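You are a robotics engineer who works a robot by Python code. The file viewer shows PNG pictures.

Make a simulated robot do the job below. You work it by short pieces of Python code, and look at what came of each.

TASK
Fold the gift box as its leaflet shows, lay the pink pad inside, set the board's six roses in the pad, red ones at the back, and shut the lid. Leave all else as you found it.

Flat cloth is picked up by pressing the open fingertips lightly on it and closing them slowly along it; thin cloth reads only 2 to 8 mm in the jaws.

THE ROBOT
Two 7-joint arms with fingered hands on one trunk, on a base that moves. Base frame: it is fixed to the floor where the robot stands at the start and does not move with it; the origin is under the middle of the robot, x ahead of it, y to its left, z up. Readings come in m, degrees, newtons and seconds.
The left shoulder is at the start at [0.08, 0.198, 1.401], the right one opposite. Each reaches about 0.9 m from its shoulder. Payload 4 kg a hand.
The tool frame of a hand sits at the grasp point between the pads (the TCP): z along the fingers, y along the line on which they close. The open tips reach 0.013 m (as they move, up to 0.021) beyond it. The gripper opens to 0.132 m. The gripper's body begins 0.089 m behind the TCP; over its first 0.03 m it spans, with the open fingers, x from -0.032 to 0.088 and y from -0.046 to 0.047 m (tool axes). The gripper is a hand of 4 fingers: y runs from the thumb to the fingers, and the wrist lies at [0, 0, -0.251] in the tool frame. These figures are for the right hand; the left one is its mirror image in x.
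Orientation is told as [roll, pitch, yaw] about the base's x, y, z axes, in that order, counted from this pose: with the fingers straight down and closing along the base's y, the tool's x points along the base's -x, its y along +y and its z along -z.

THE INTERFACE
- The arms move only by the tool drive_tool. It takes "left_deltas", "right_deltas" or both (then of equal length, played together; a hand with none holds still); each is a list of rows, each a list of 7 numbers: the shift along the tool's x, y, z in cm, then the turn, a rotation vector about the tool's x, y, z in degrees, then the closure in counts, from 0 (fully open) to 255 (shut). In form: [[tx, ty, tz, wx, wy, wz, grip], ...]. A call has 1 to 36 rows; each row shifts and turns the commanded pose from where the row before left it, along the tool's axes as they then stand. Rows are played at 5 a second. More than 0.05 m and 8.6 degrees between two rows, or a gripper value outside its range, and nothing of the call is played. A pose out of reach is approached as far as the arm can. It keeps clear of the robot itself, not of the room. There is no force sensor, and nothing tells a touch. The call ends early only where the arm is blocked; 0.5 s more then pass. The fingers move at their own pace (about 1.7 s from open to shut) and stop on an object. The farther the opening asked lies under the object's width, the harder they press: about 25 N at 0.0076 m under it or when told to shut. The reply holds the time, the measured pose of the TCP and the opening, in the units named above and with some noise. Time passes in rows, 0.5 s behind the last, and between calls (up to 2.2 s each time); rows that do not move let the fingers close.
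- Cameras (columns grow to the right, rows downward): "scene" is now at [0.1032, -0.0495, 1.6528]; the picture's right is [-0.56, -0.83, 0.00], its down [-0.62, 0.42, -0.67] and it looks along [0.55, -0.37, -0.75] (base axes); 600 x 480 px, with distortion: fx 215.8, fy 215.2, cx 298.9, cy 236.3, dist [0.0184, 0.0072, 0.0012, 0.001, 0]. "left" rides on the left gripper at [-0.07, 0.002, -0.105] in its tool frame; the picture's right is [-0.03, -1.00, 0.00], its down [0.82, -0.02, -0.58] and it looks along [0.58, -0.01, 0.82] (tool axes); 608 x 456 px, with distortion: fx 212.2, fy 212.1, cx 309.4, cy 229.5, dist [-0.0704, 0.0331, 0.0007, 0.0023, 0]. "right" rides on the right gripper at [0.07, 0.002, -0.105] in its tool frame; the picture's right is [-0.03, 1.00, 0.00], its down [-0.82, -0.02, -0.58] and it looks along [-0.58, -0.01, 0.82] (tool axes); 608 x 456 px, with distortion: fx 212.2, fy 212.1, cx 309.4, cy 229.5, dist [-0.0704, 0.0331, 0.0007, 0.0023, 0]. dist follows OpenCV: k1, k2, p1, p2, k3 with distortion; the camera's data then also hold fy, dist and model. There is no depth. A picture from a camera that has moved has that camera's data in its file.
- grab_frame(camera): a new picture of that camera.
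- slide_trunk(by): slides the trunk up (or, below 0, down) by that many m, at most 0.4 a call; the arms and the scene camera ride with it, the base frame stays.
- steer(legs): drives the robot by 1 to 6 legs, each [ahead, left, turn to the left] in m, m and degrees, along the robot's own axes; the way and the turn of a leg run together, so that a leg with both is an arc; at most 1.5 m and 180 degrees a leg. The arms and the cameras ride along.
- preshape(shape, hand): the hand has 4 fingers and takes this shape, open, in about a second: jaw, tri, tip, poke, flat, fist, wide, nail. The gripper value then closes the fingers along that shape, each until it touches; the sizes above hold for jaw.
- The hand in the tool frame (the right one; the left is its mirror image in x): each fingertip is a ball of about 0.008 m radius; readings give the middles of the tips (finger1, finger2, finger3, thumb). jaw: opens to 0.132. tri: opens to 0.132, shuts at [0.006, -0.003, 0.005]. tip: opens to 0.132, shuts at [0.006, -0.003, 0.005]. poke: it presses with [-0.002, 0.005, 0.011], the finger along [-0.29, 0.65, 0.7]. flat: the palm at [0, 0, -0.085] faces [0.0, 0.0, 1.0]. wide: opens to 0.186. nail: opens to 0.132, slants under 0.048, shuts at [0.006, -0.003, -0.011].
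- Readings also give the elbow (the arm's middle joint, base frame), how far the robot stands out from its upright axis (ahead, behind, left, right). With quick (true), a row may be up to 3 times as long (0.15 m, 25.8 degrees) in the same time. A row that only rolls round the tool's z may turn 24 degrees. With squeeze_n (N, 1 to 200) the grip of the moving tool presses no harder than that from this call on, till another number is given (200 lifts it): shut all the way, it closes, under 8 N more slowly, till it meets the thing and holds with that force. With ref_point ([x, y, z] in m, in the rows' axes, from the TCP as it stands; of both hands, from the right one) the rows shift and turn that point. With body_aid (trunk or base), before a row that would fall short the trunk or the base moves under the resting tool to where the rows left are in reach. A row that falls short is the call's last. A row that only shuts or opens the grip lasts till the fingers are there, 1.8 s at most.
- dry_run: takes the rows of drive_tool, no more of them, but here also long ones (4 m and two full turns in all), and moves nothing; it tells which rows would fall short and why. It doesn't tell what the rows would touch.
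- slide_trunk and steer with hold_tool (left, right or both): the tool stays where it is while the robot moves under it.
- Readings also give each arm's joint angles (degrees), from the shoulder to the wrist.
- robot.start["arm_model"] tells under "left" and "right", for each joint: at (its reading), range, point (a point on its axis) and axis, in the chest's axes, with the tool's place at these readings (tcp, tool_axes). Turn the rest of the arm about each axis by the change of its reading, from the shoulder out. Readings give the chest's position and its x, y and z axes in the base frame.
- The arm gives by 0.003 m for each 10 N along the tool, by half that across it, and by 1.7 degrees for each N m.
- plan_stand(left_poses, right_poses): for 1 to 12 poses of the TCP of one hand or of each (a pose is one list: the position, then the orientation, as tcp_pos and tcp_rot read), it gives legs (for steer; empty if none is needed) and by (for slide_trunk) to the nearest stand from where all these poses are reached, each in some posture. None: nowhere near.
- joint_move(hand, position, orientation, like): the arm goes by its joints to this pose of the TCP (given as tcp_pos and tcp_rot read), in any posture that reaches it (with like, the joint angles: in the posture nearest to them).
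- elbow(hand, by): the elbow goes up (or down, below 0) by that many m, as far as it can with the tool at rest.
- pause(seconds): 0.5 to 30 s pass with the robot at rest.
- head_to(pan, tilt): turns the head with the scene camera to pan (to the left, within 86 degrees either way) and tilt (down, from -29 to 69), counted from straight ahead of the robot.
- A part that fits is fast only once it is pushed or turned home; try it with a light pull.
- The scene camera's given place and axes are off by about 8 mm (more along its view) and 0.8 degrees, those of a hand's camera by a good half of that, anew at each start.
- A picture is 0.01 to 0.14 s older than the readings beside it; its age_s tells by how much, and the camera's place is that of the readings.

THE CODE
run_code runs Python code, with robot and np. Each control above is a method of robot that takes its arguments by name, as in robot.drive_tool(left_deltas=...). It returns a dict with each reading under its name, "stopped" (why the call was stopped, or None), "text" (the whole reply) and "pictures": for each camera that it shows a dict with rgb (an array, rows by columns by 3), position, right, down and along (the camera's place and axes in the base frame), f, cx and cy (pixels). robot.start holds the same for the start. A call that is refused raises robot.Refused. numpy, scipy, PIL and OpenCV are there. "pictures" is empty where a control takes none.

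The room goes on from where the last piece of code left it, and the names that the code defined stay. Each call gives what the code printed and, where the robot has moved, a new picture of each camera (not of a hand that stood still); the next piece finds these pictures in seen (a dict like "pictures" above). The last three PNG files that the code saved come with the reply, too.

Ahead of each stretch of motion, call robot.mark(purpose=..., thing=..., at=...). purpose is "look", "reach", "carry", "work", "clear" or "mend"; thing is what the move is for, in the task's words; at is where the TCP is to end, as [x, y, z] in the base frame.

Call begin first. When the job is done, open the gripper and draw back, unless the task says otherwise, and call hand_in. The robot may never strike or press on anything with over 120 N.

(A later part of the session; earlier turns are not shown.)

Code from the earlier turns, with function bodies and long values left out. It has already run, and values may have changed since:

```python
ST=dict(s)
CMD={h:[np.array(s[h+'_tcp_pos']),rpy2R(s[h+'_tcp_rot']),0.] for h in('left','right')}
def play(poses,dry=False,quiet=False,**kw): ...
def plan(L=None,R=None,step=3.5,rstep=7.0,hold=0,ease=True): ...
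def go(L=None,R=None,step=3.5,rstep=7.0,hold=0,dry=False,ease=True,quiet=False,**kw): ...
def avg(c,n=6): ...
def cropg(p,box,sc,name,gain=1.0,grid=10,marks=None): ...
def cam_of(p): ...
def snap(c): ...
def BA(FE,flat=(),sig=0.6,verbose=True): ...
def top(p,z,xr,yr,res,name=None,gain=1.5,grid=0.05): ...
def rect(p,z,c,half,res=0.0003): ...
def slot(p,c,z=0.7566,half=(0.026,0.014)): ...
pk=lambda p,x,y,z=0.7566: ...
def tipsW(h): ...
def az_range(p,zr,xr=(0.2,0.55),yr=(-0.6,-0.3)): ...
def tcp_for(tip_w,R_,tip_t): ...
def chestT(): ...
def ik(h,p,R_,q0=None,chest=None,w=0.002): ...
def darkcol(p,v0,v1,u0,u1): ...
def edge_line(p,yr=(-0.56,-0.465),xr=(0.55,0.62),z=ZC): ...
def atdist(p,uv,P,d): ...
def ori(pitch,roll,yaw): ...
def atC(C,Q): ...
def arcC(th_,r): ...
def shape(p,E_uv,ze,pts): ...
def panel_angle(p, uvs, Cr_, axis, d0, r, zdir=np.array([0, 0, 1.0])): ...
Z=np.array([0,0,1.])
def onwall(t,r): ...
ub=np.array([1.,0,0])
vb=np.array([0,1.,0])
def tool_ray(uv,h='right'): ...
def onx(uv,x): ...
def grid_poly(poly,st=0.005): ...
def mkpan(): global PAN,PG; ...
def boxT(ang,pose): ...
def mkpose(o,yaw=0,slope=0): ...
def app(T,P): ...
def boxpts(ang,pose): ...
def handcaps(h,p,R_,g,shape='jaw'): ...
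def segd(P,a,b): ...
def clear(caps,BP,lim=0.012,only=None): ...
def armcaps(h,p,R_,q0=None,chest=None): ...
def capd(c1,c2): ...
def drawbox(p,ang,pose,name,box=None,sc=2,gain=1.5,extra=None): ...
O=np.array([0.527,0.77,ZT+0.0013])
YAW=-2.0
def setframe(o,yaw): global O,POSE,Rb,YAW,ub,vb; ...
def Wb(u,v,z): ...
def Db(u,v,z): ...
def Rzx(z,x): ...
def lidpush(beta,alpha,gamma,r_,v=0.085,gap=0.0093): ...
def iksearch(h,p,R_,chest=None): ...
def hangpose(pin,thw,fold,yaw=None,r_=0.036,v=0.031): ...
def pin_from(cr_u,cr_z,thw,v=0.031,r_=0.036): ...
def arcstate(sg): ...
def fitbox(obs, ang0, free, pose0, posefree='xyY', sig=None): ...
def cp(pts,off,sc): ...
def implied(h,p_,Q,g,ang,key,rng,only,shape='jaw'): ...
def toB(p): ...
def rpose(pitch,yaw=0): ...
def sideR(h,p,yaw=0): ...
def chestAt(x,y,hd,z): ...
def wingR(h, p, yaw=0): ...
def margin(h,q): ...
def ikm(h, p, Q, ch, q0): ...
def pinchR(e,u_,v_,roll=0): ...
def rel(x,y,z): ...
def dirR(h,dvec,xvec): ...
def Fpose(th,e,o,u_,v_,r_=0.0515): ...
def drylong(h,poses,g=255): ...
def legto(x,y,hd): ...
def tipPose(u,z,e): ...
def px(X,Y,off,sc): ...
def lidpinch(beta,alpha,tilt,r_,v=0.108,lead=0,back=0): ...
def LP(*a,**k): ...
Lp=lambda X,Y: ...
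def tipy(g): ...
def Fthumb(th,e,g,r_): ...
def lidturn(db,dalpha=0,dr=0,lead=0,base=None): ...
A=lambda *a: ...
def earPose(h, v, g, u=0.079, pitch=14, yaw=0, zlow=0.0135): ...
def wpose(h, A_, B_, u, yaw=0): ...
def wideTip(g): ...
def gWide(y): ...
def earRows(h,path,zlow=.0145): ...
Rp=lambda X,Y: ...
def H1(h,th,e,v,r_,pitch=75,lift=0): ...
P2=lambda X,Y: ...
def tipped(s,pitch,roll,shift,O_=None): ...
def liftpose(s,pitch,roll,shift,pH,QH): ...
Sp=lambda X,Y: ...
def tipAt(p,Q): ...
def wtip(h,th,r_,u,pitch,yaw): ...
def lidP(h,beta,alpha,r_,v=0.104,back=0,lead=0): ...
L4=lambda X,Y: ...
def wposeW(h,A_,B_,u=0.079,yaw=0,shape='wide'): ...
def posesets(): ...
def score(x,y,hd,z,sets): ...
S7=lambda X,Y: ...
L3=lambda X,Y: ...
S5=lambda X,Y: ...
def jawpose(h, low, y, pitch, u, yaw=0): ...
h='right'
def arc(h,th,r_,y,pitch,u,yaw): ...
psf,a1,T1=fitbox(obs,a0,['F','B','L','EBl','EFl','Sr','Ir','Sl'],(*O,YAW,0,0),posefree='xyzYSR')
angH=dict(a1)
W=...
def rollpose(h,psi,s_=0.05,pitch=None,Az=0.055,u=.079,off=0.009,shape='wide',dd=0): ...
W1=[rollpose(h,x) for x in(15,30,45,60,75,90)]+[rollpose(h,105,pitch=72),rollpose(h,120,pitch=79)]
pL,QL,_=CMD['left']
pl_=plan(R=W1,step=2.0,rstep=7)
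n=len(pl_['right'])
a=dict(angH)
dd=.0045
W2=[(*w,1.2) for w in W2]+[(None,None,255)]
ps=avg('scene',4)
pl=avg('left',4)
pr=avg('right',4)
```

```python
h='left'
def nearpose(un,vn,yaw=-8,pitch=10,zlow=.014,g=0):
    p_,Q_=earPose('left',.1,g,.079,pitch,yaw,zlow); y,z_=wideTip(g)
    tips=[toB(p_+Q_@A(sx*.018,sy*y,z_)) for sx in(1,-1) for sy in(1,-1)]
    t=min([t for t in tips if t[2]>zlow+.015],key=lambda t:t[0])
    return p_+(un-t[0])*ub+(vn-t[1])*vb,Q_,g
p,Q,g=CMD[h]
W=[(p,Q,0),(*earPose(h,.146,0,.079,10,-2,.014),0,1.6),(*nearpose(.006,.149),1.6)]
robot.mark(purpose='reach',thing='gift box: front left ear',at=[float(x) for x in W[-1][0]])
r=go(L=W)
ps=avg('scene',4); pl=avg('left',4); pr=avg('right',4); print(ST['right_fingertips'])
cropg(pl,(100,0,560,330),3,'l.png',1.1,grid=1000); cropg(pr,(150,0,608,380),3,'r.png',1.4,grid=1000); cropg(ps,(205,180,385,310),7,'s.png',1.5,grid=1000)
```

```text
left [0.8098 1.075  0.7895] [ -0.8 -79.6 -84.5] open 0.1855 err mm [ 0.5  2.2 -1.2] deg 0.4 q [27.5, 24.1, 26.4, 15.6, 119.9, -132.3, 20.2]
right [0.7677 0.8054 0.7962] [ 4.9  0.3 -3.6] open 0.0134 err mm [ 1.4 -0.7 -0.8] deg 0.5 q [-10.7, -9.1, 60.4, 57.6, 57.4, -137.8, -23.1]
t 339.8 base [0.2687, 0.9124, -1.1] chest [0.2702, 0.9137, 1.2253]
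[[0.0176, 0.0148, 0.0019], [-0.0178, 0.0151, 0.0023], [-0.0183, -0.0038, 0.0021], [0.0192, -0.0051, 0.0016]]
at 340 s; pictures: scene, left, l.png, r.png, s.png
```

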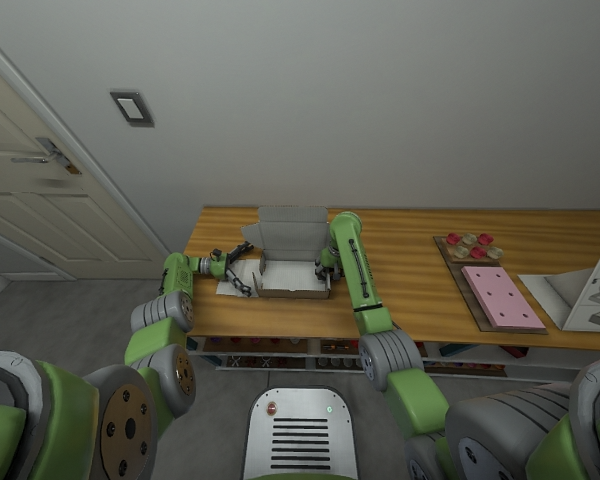

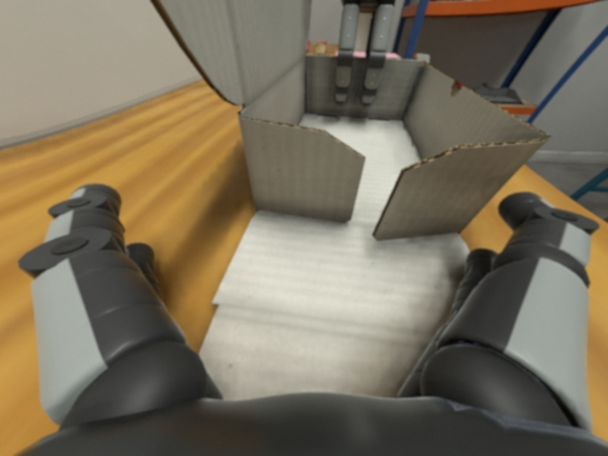

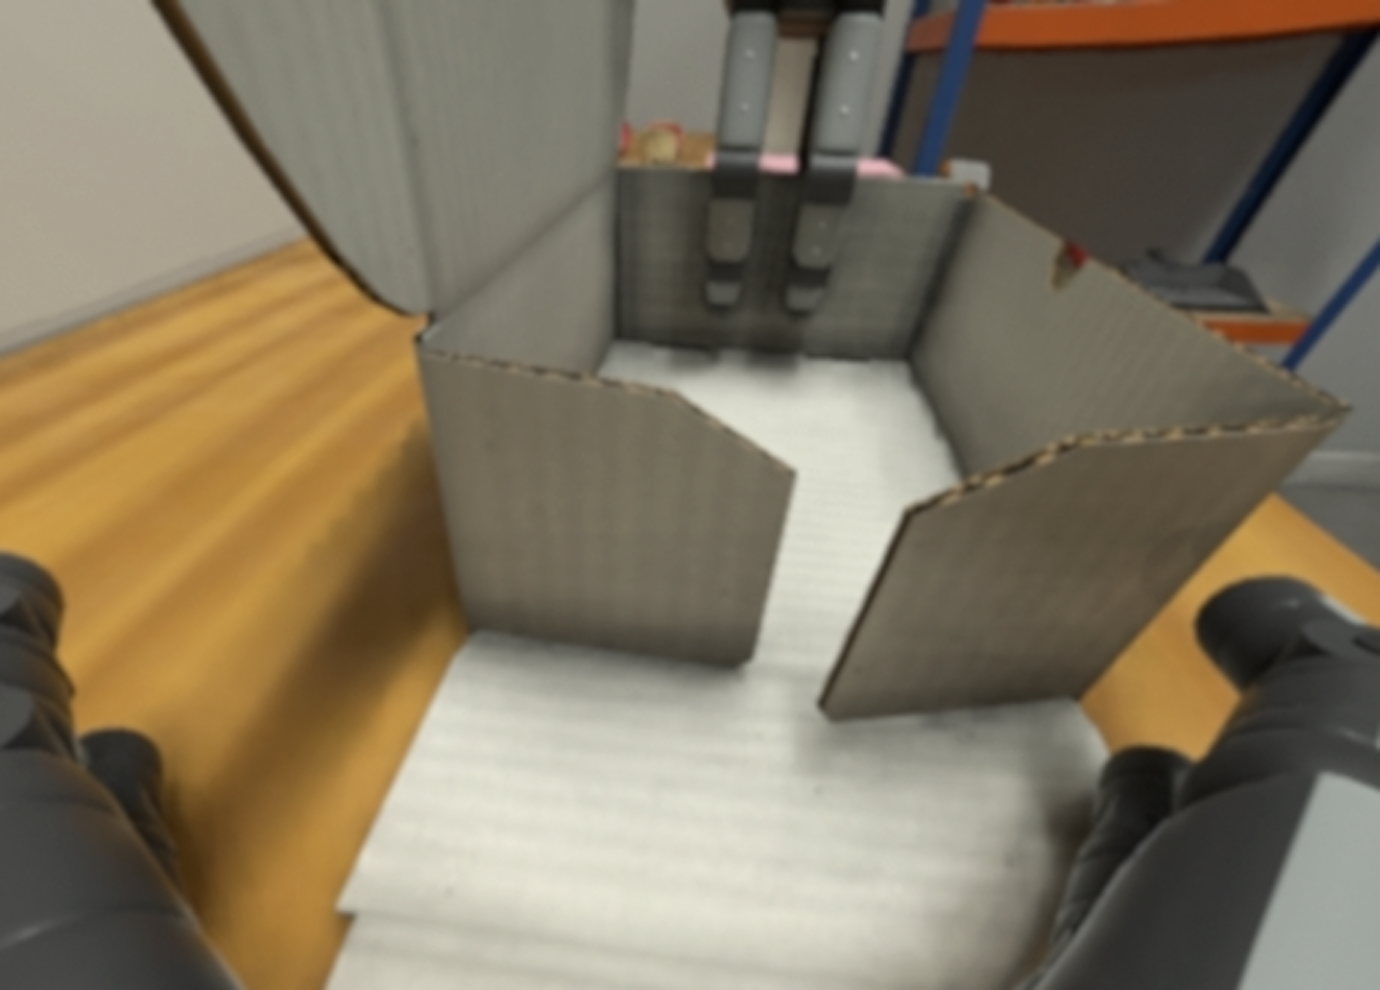

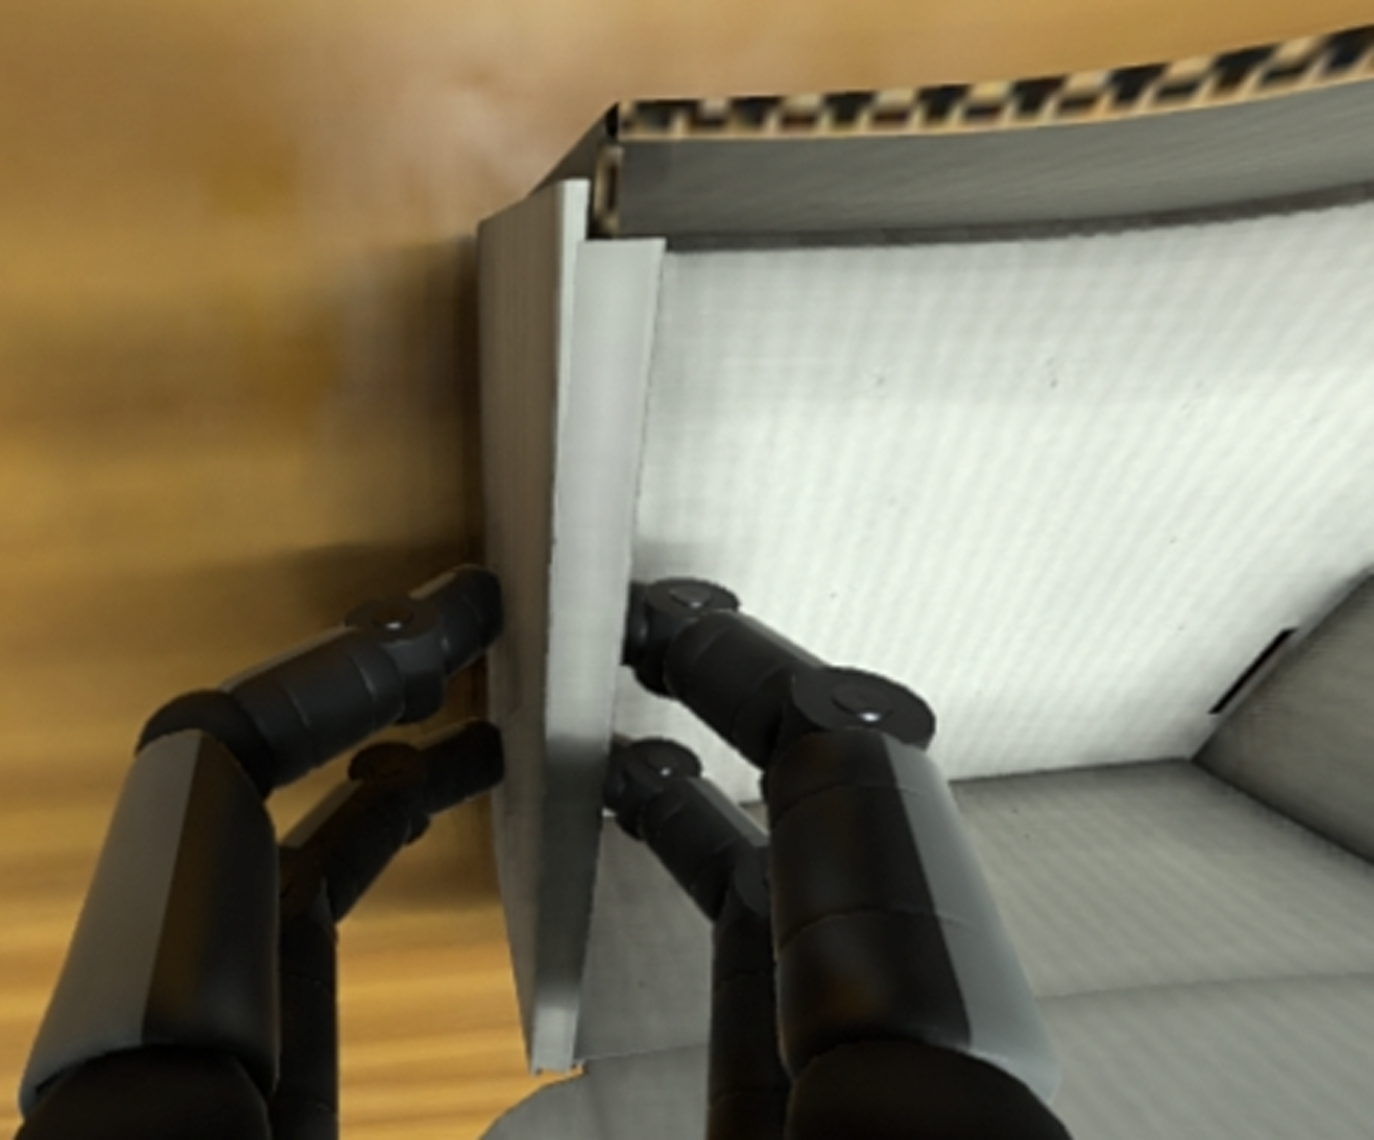

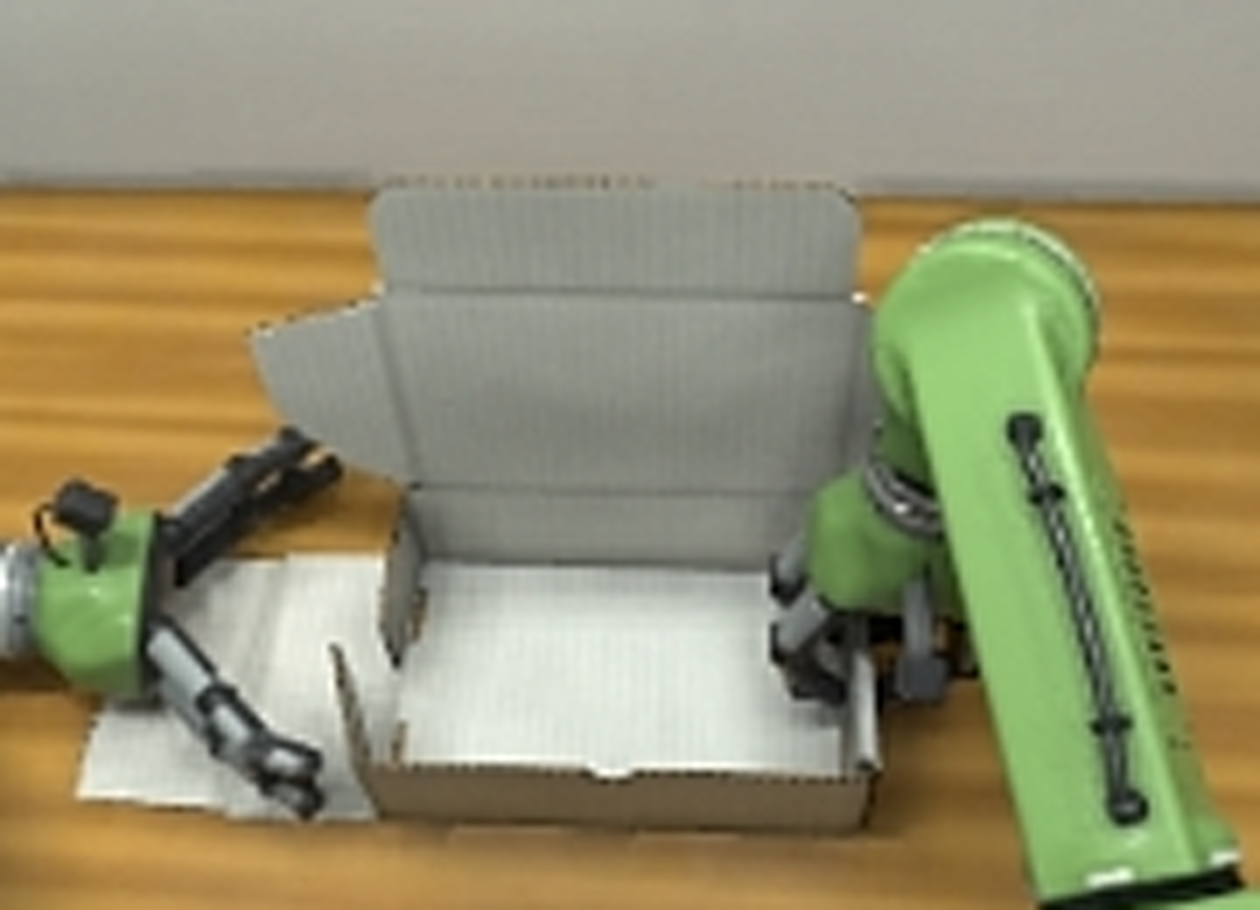

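```python
L3=lambda X,Y:px(X,Y,(100,0),3); R3=lambda X,Y:px(X,Y,(150,0),3); S7=lambda X,Y:px(X,Y,(205,180),7)
obs=[(pl,'B',(0.2305,0.119),L3(418,338)),(pl,'F',(-0.072,0.119),L3(1348,408)),(pl,'F',(-0.072,-0.119),L3(985,195)),(pl,'EBl',(0.21,0.192),L3(795,473)),(pl,'EBl',(0.16,0.192),L3(752,668)),(pl,'EFl',(-0.052,0.192),L3(908,512)),(pl,'EFl',(-0.002,0.192),L3(818,720)),
(pl,'Sl',(0.158,0.195),L3(337,909)),(pl,'Sl',(0.158,0.122),L3(470,635)),(pl,'Sl',(0,0.122),L3(1078,703)),(pl,'base',(0.158,-0.113),L3(612,342)),(pl,'base',(0,-0.113),L3(912,362)),
(pr,'F',(-0.072,-0.119,0),R3(618,120)),(pr,'Sr',(0,-0.195,0),R3(573,182)),(pr,'Sr',(0,-0.122,-.0015),R3(478,222)),(pr,'base',(0.137,0.116),R3(1213,712)),(pr,'base',(0.105,0.116),R3(1293,630)),
(ps,'Il',(0.007,0.276),S7(77,797)),(ps,'Sl',(0,0.195),S7(225,818)),(ps,'Sl',(0.158,0.195),S7(288,555)),(ps,'F',(0,-0.119),S7(865,835)),(ps,'L',(0.3835,0.111),S7(378,292)),(ps,'Dl',(0.3555,0.174),S7(250,335)),(ps,'EFl',(-0.052,0.192),S7(333,648))]
a0=dict(angH); a0.update(Sr=90,Rr=90,Ir=90,EFr=90,EBr=90,F=86)
psf,a1,T1=fitbox(obs,a0,['F','B','L','EBl','EFl','Sr'],(*O,YAW,0,0))
drawbox(pl,a1,T1,'l.png',None,2,gain=1.1); drawbox(pr,a1,T1,'r.png',None,2,gain=1.3)
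```

```text
pose [ 0.6931  0.9302  0.7611 -2.1231  0.      0.    ] {'F': 86.4, 'B': 90.9, 'L': 0.6, 'EBl': 91.6, 'EFl': 74.4, 'Sr': 95.6} res [ 5.1  4.8  5.3  3.9  1.8  4.3  0.4  4.6  5.7  5.3  3.9  5.  31.   0.4 11.6  0.7  2.3  0.9  0.4  0.1  0.3  0.4  0.3  1.2]
at 340 s; pictures: l.png, r.png
```

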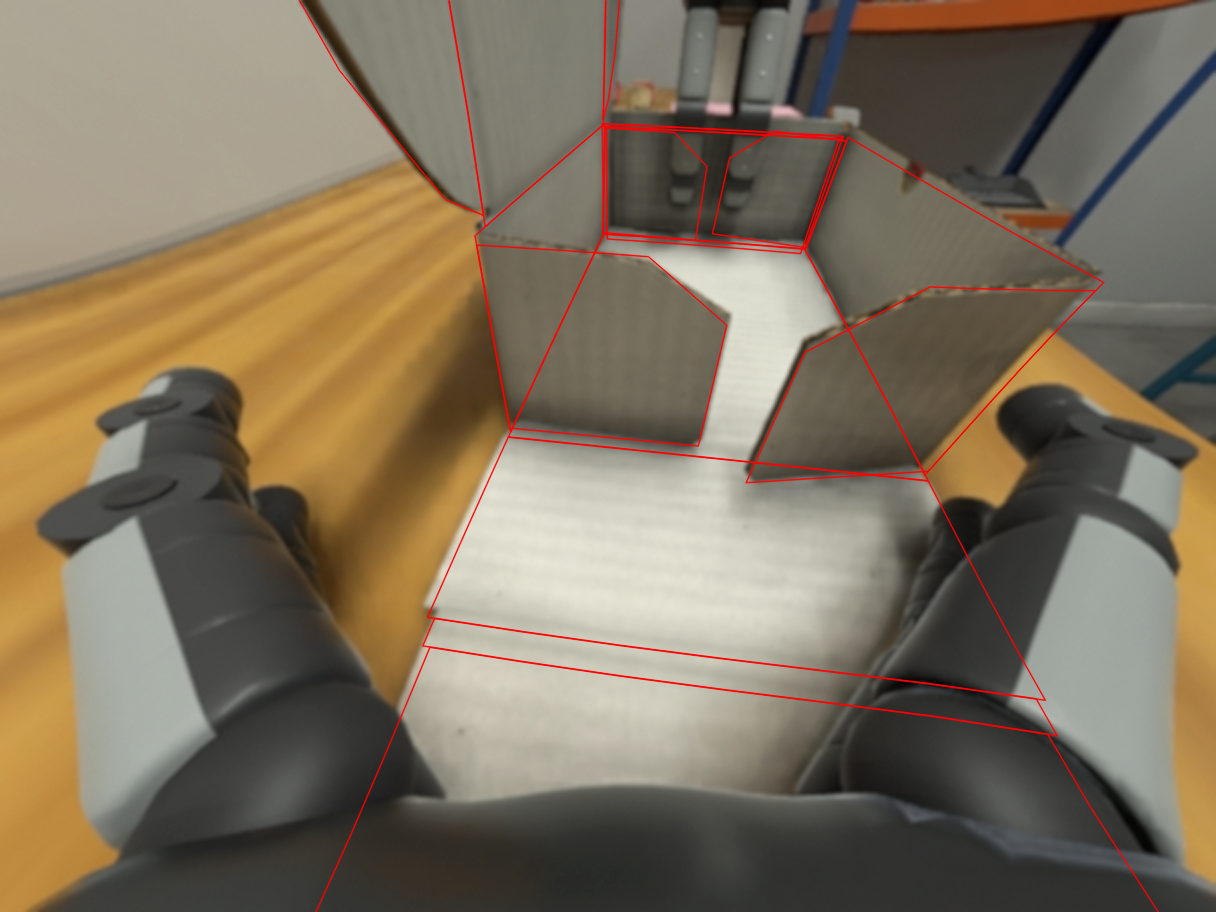

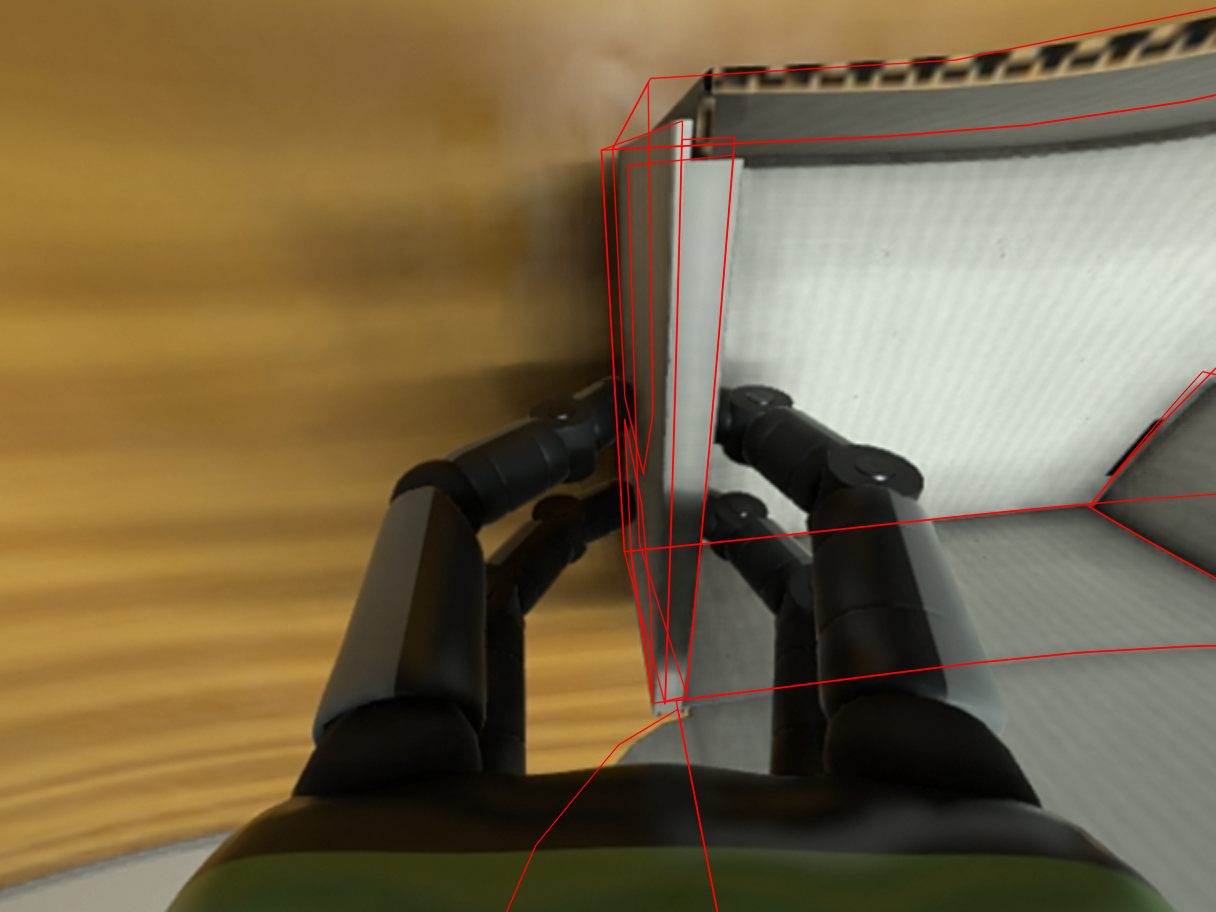

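```python
psf2,a2,T2=fitbox(obs,a1,['F','B','L','EBl','EFl','Sr','Sl'],tuple(psf),posefree='xyzYSR')
print('corners',[(app(T2,A(u_,v_,0))).round(4) for u_,v_ in((0,-.122),(.158,-.122),(0,.122),(.158,.122))])
print(tipsW('right').round(4))
drawbox(pl,a2,T2,'l.png',None,2,gain=1.1); drawbox(pr,a2,T2,'r.png',None,2,gain=1.3)
```

```text
pose [ 0.6935  0.9292  0.7656 -2.2005  0.1427 -0.9184] {'F': 86.9, 'B': 91.8, 'L': 0.2, 'EBl': 89.8, 'EFl': 72.7, 'Sr': 94.4, 'Sl': 1.0} res [ 0.8  2.1  4.   3.5  2.2  3.5  0.3  0.8  3.6  5.9  3.3  0.5 26.3  0.9 13.   1.3  0.4  0.5  0.5  0.1  0.7  1.   0.7  0.8]
corners [array([0.6888, 0.8073, 0.7676]), array([0.8467, 0.8012, 0.7672]), array([0.6981, 1.0511, 0.7636]), array([0.856 , 1.045 , 0.7633])]
[[0.7511 0.8214 0.7957]
 [0.7864 0.8195 0.7951]
 [0.7857 0.8007 0.7937]
 [0.7482 0.8017 0.7943]]
at 340 s; pictures: l.png, r.png
```

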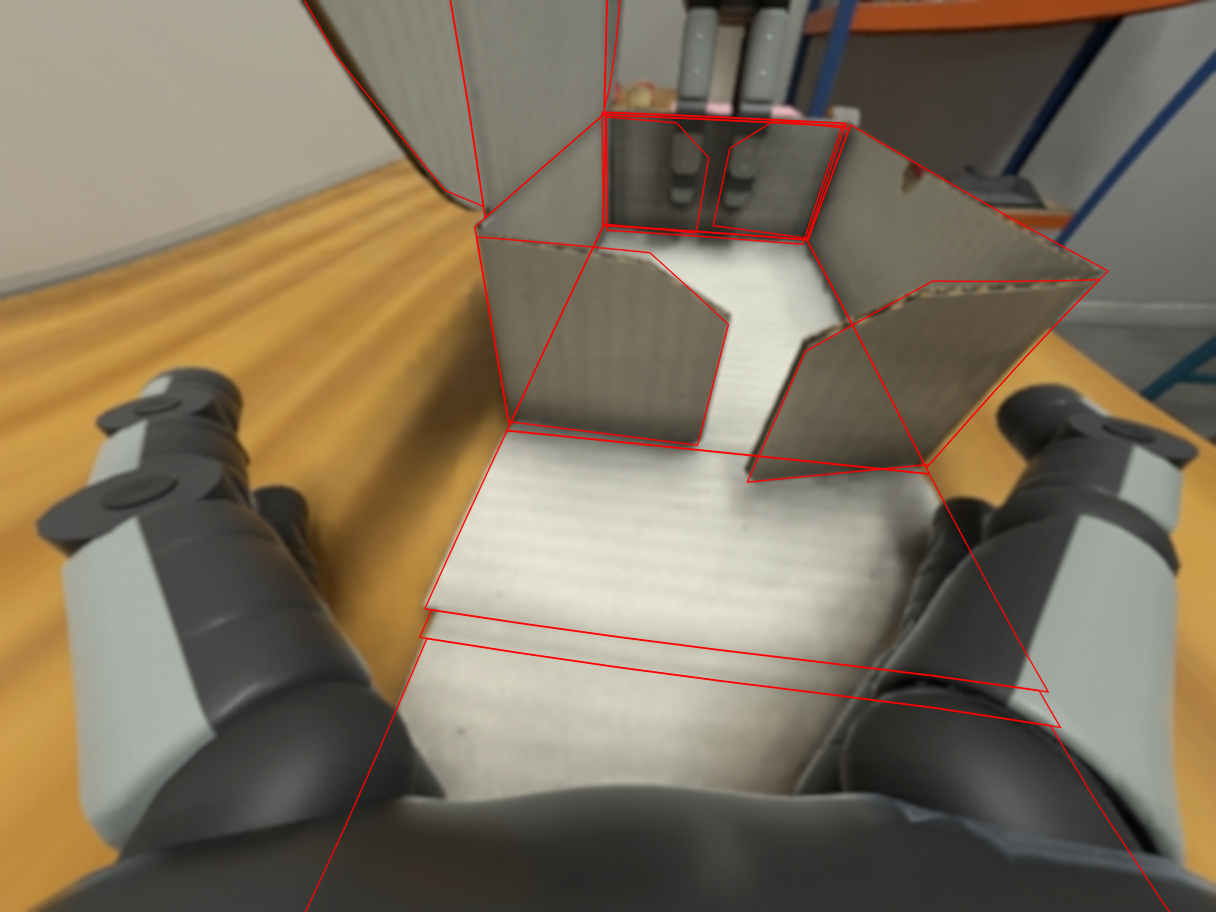

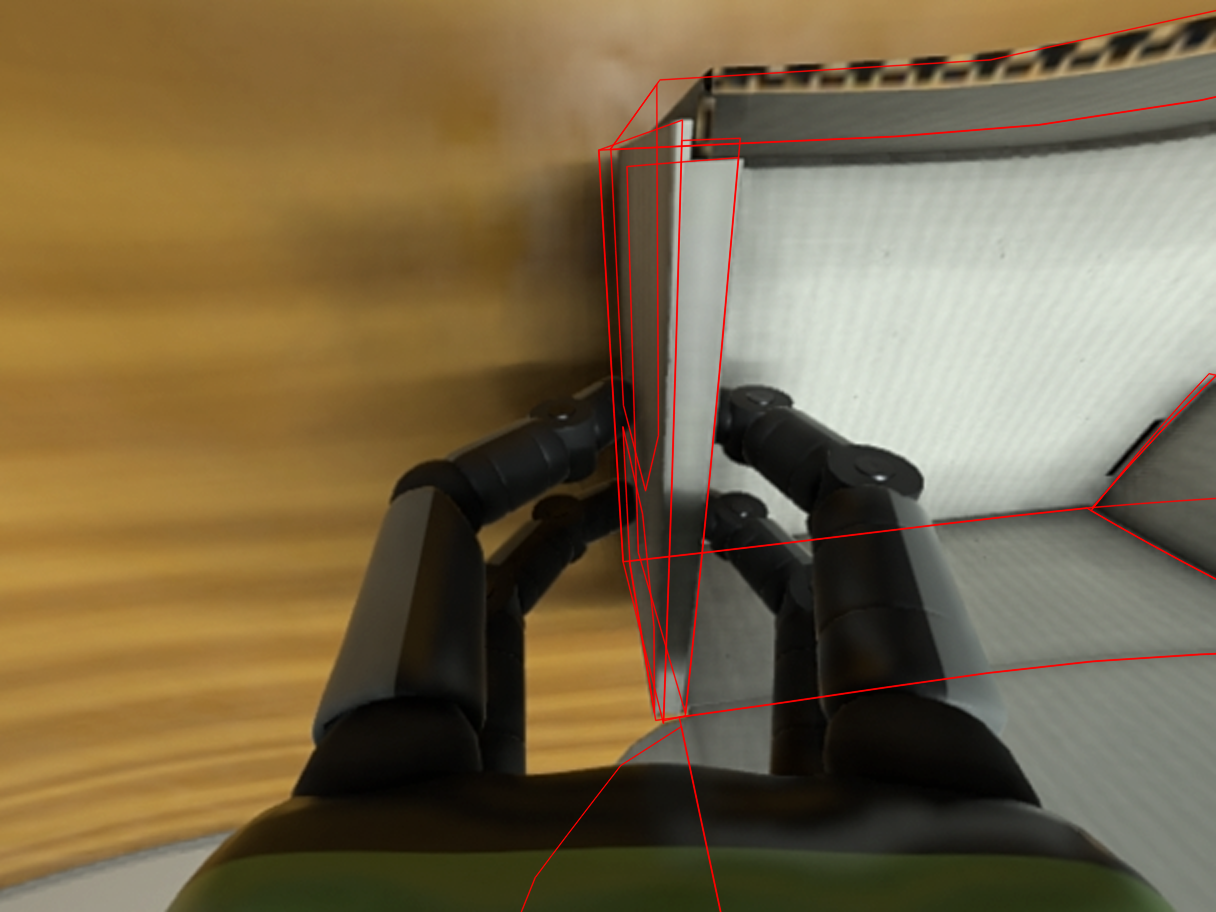

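```python
setframe((0.6935,0.930,0.7611),-2.2); angH=dict(a2); angH['Sl']=0
def gW2(y):  # measured mapping for the wide shape
    return float(np.interp(y,[0.0065,0.0337,0.0378,0.067,0.0845,0.0895,0.101],[255,186,171,88,32,19,0]))
def earPinch(un,uf,v):
    y=(uf-un)/2; g=gW2(y); return (*earPose('left',v+.003,255,(un+uf)/2,10,0,.0145),g)
P=[earPinch(*x) for x in((-.016,.056,.154),(-.015,.052,.125),(-.0145,.044,.103),(-.014,.032,.089),(-.0135,.020,.082))]
pR,QR,_=CMD['right']
robot.mark(purpose='work',thing='gift box: front left ear',at=[float(x) for x in P[-1][0]])
mid=(*earPose('left',.166,255,.055,10,-3,.015),100)
pl_=plan(L=[mid,P[0]]+[(*w,1.5) for w in P[1:]],hold=7); n=len(pl_['left'])
pl_['right']=[(pR-Z*.005*min(1,(i+1)/3),QR,255) for i in range(n)]
BP=boxpts(angH,POSE)
for w in pl_['left'][:8]: print(toB(w[0]).round(3),round(w[2]),clear(handcaps('left',*w,'wide'),BP,lim=.006))
r=play(pl_)
ps=avg('scene',4); pl=avg('left',4); print(ST['left_fingertips'])
a=dict(angH); a.update(EFl=160)
drawbox(pl,a,POSE,'l.png',None,2,gain=1.1)
```

```text
[0.099 0.152 0.03 ] 21 {'Sl': (5.4, '+t3')}
[0.078 0.161 0.032] 59 {}
[0.057 0.17  0.033] 97 {}
[0.039 0.167 0.033] 135 {}
[0.022 0.163 0.033] 172 {}
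[0.019 0.15  0.033] 181 {'EFl': (0.5, '-f3')}
[0.019 0.135 0.033] 186 {'EFl': (-7.9, '-f3')}
[0.017 0.121 0.033] 192 {'F': (2.5, '-t3'), 'EFl': (-8.7, '-f2')}
left [0.697  1.0223 0.7944] [ -0.7 -79.6 -93.4] open 0.0401 err mm [-3.2  2.6  0.2] deg 1.9 q [25.0, -9.8, 56.5, 24.6, 128.9, -146.6, 33.9]
right [0.7659 0.8049 0.7927] [ 5.   0.1 -2.8] open 0.0135 err mm [-0.4 -1.2  0.7] deg 0.4 q [-10.7, -8.5, 59.2, 57.6, 56.8, -136.9, -24.5]
t 343.9 base [0.2687, 0.9124, -1.1] chest [0.2692, 0.9133, 1.2265]
[[-0.0178, 0.0289, 0.003], [0.0181, 0.0376, 0.0041], [0.0182, -0.0228, 0.0061], [-0.0181, -0.0266, 0.005]]
at 344 s; pictures: scene, right, left, l.png
```

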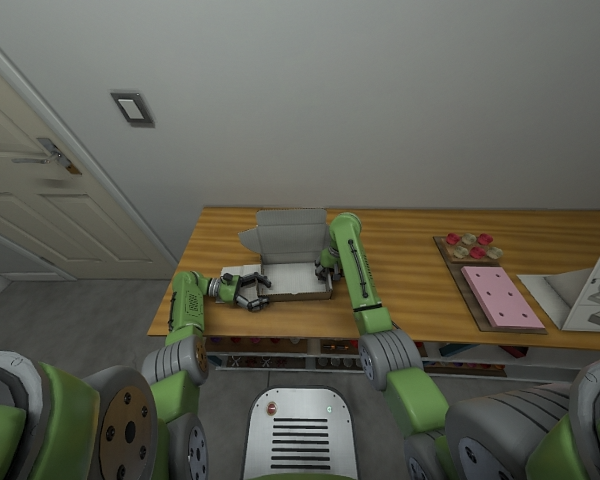

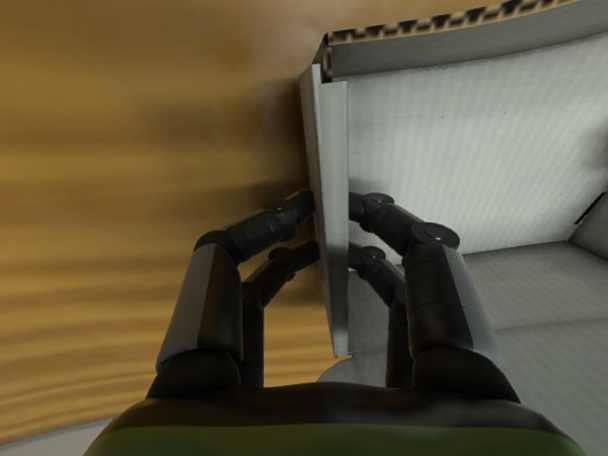

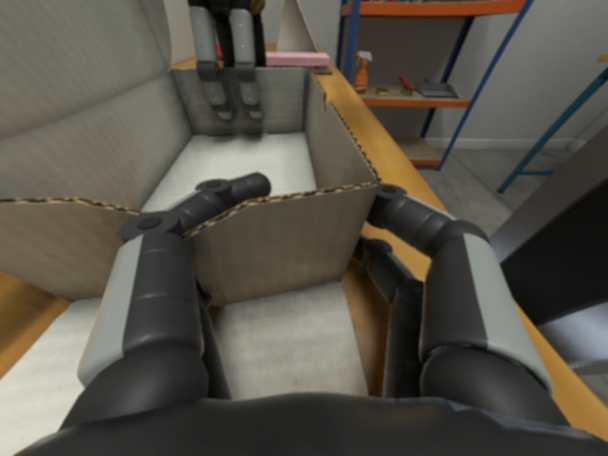

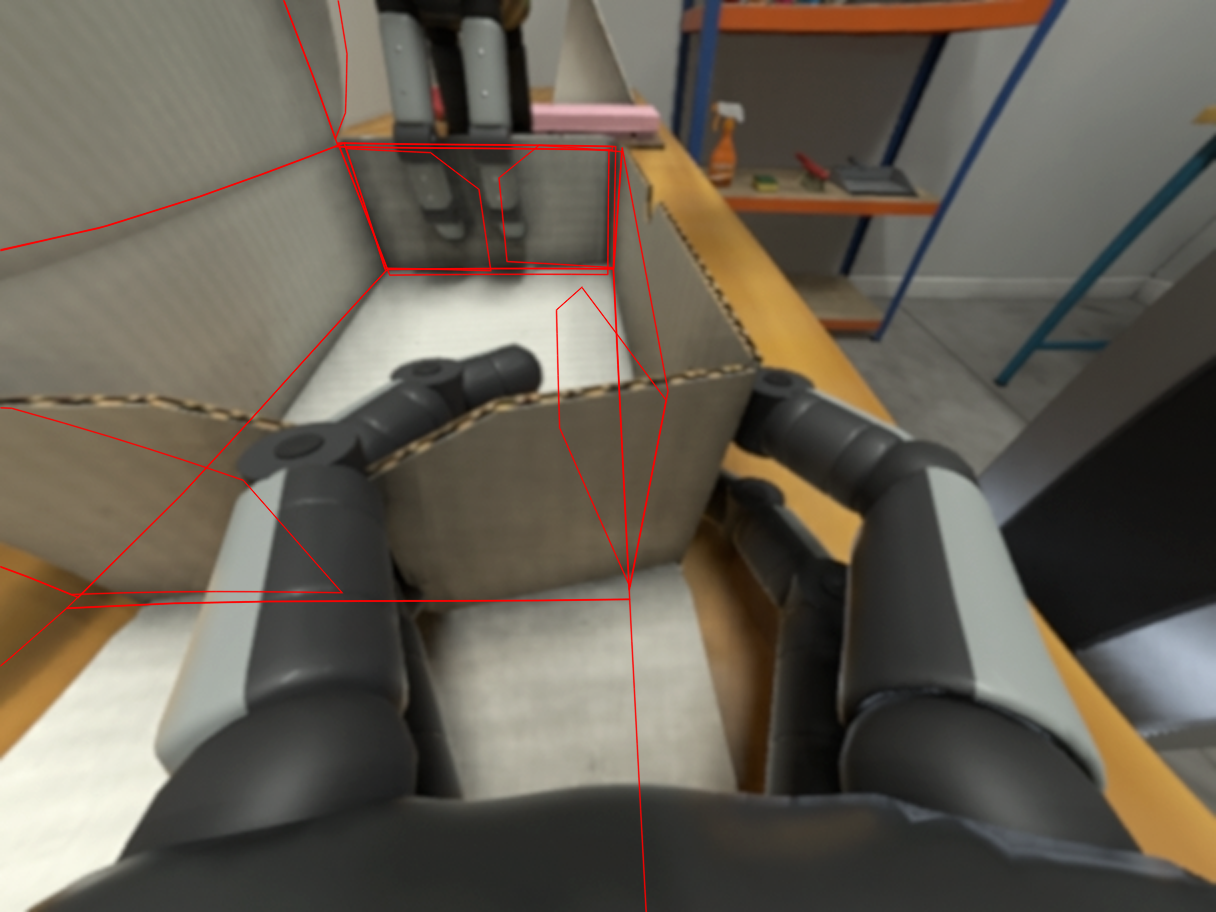

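```python
g_=gW2(.043)
W=[(*earPose('left',.085,255,.020,10,0,.0145),g_,1.0),(*earPose('left',.085,255,.022,10,0,.085),g_,2.0),(*earPose('left',.160,255,.016,10,0,.080),gW2(.03))]
robot.mark(purpose='mend',thing='gift box: free the fingers from the left ears',at=[float(x) for x in W[-1][0]])
r=go(L=W,hold=1)
ps=avg('scene',4); pl=avg('left',4); pr=avg('right',4); print(ST['left_fingertips'])
drawbox(pl,angH,POSE,'l.png',None,2,gain=1.1); drawbox(pr,angH,POSE,'r.png',None,2,gain=1.3); drawbox(ps,angH,POSE,'s.png',(190,160,410,320),5)
```

```text
left [0.7162 1.0962 0.8588] [ -0.6 -79.5 -91.6] open 0.0451 err mm [ 0.4  2.  -0.9] deg 0.5 q [33.6, -3.5, 71.5, 4.5, 142.7, -165.2, 48.9]
right [0.7686 0.8052 0.7936] [ 4.7  0.1 -3.5] open 0.0132 err mm [ 2.3 -0.9  1.6] deg 0.5 q [-10.9, -7.8, 57.2, 59.4, 56.9, -137.4, -23.4]
t 346.4 base [0.2688, 0.9124, -1.1] chest [0.2697, 0.9138, 1.2293]
[[-0.0181, 0.0296, 0.005], [0.0181, 0.0307, 0.0055], [0.0177, -0.0309, 0.0057], [-0.0179, -0.0295, 0.0052]]
at 346 s; pictures: scene, left, l.png, r.png, s.png
```

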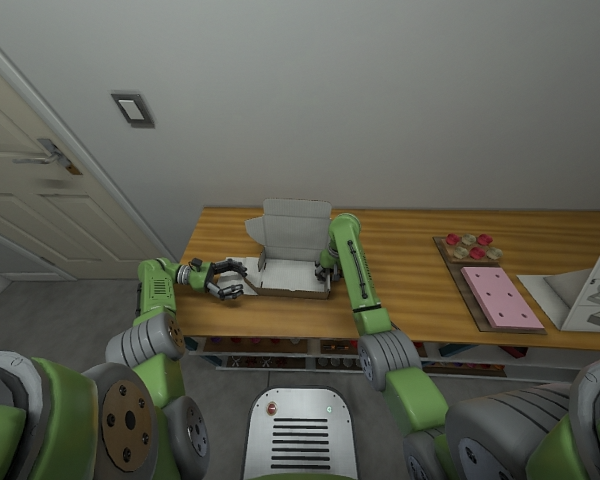

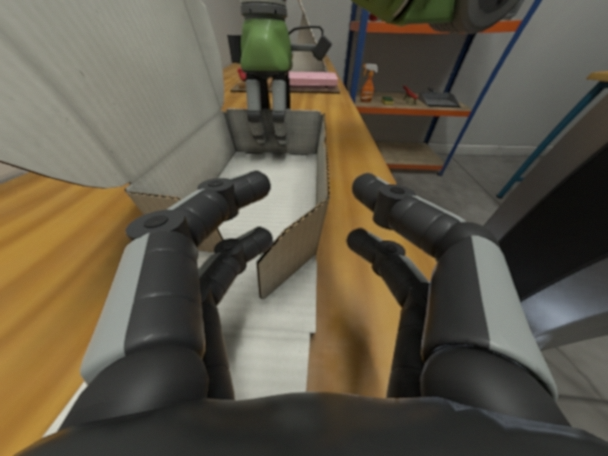

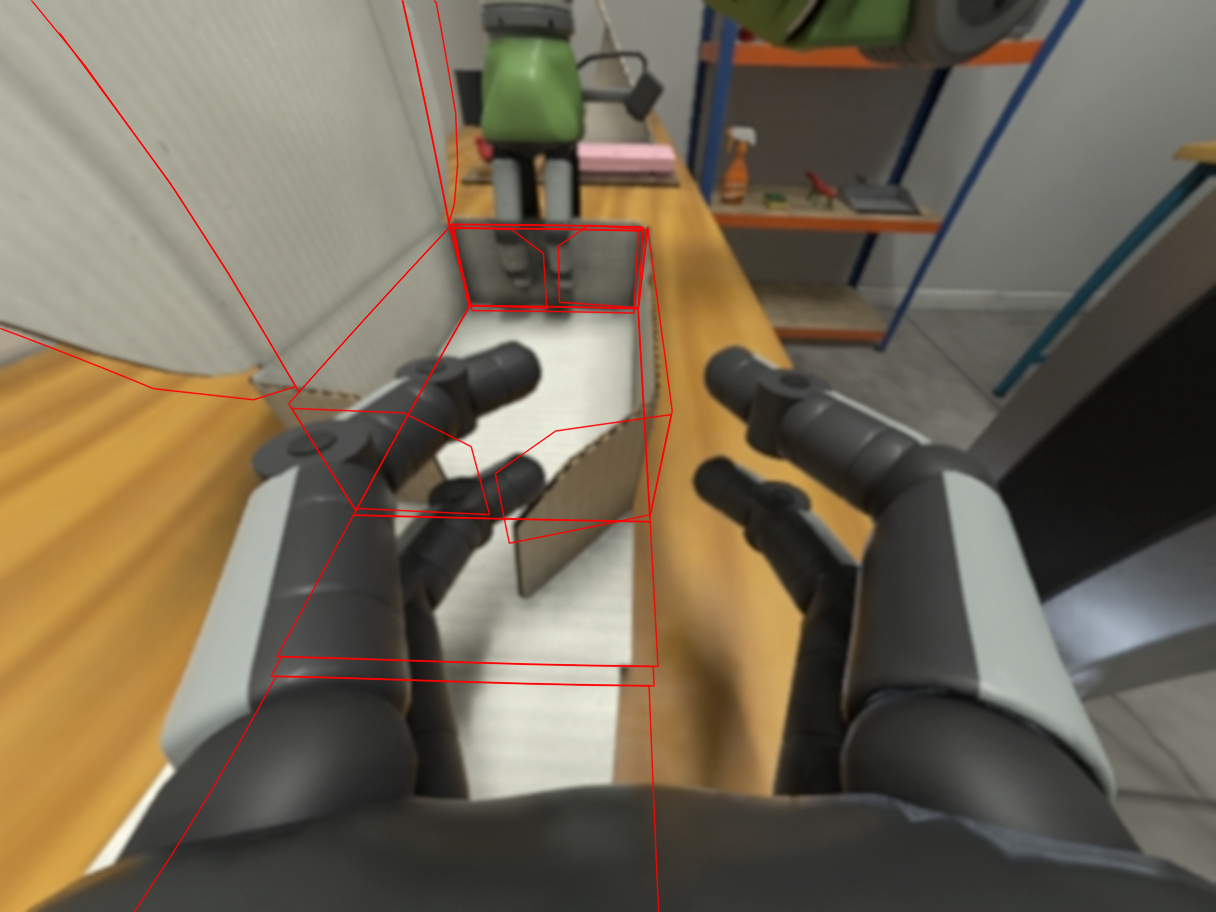

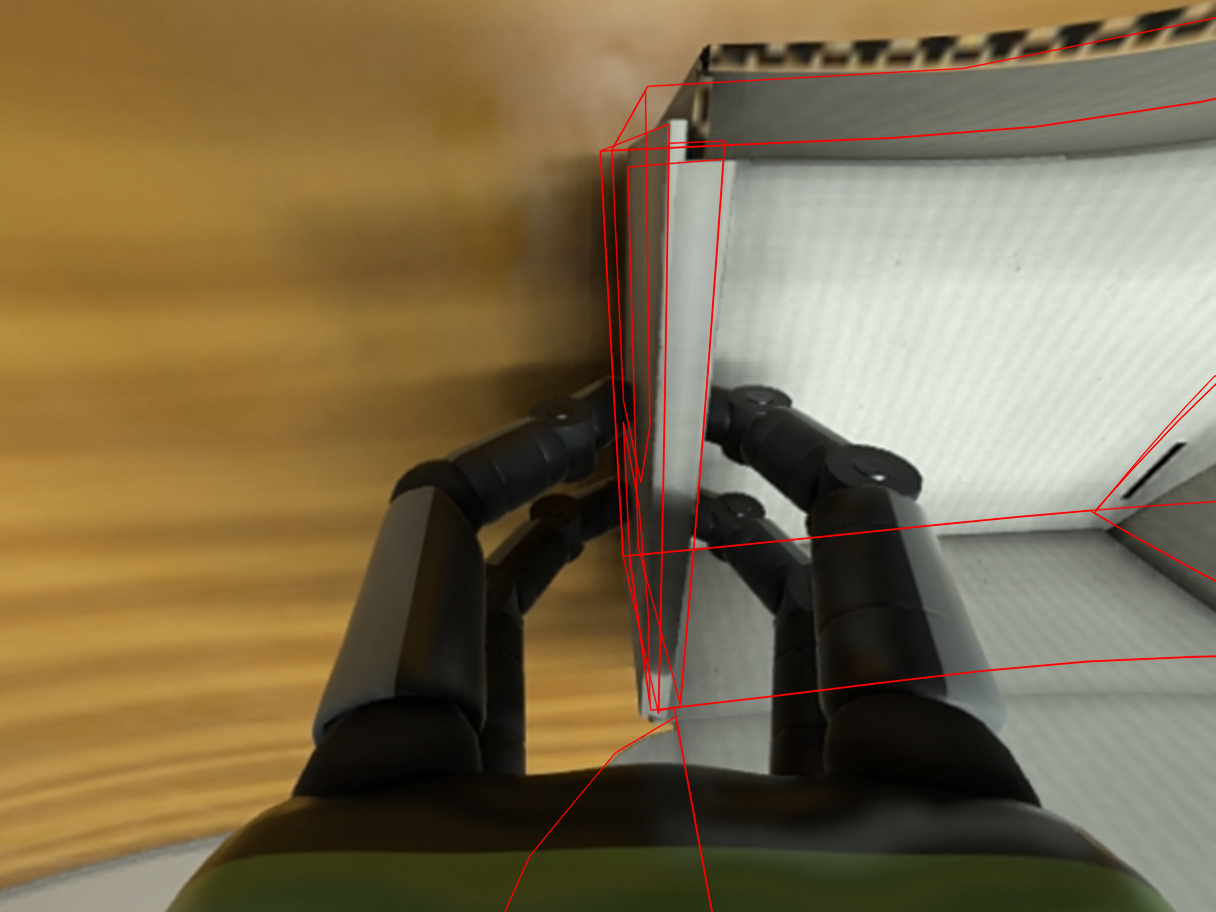

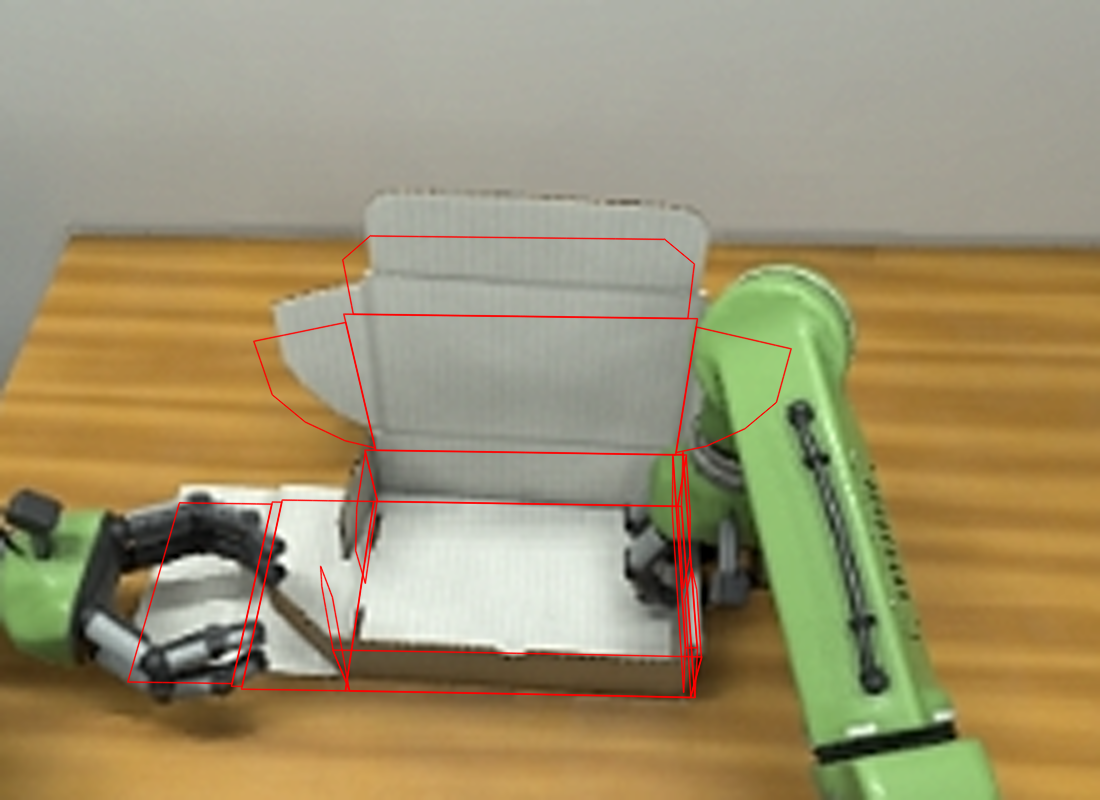

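```python
cropg(pl,(110,90,400,360),4,'l.png',1.1,grid=1000); cropg(ps,(205,180,385,310),7,'s.png',1.5,grid=1000)
```

```text
at 346 s; pictures: l.png, s.png
```

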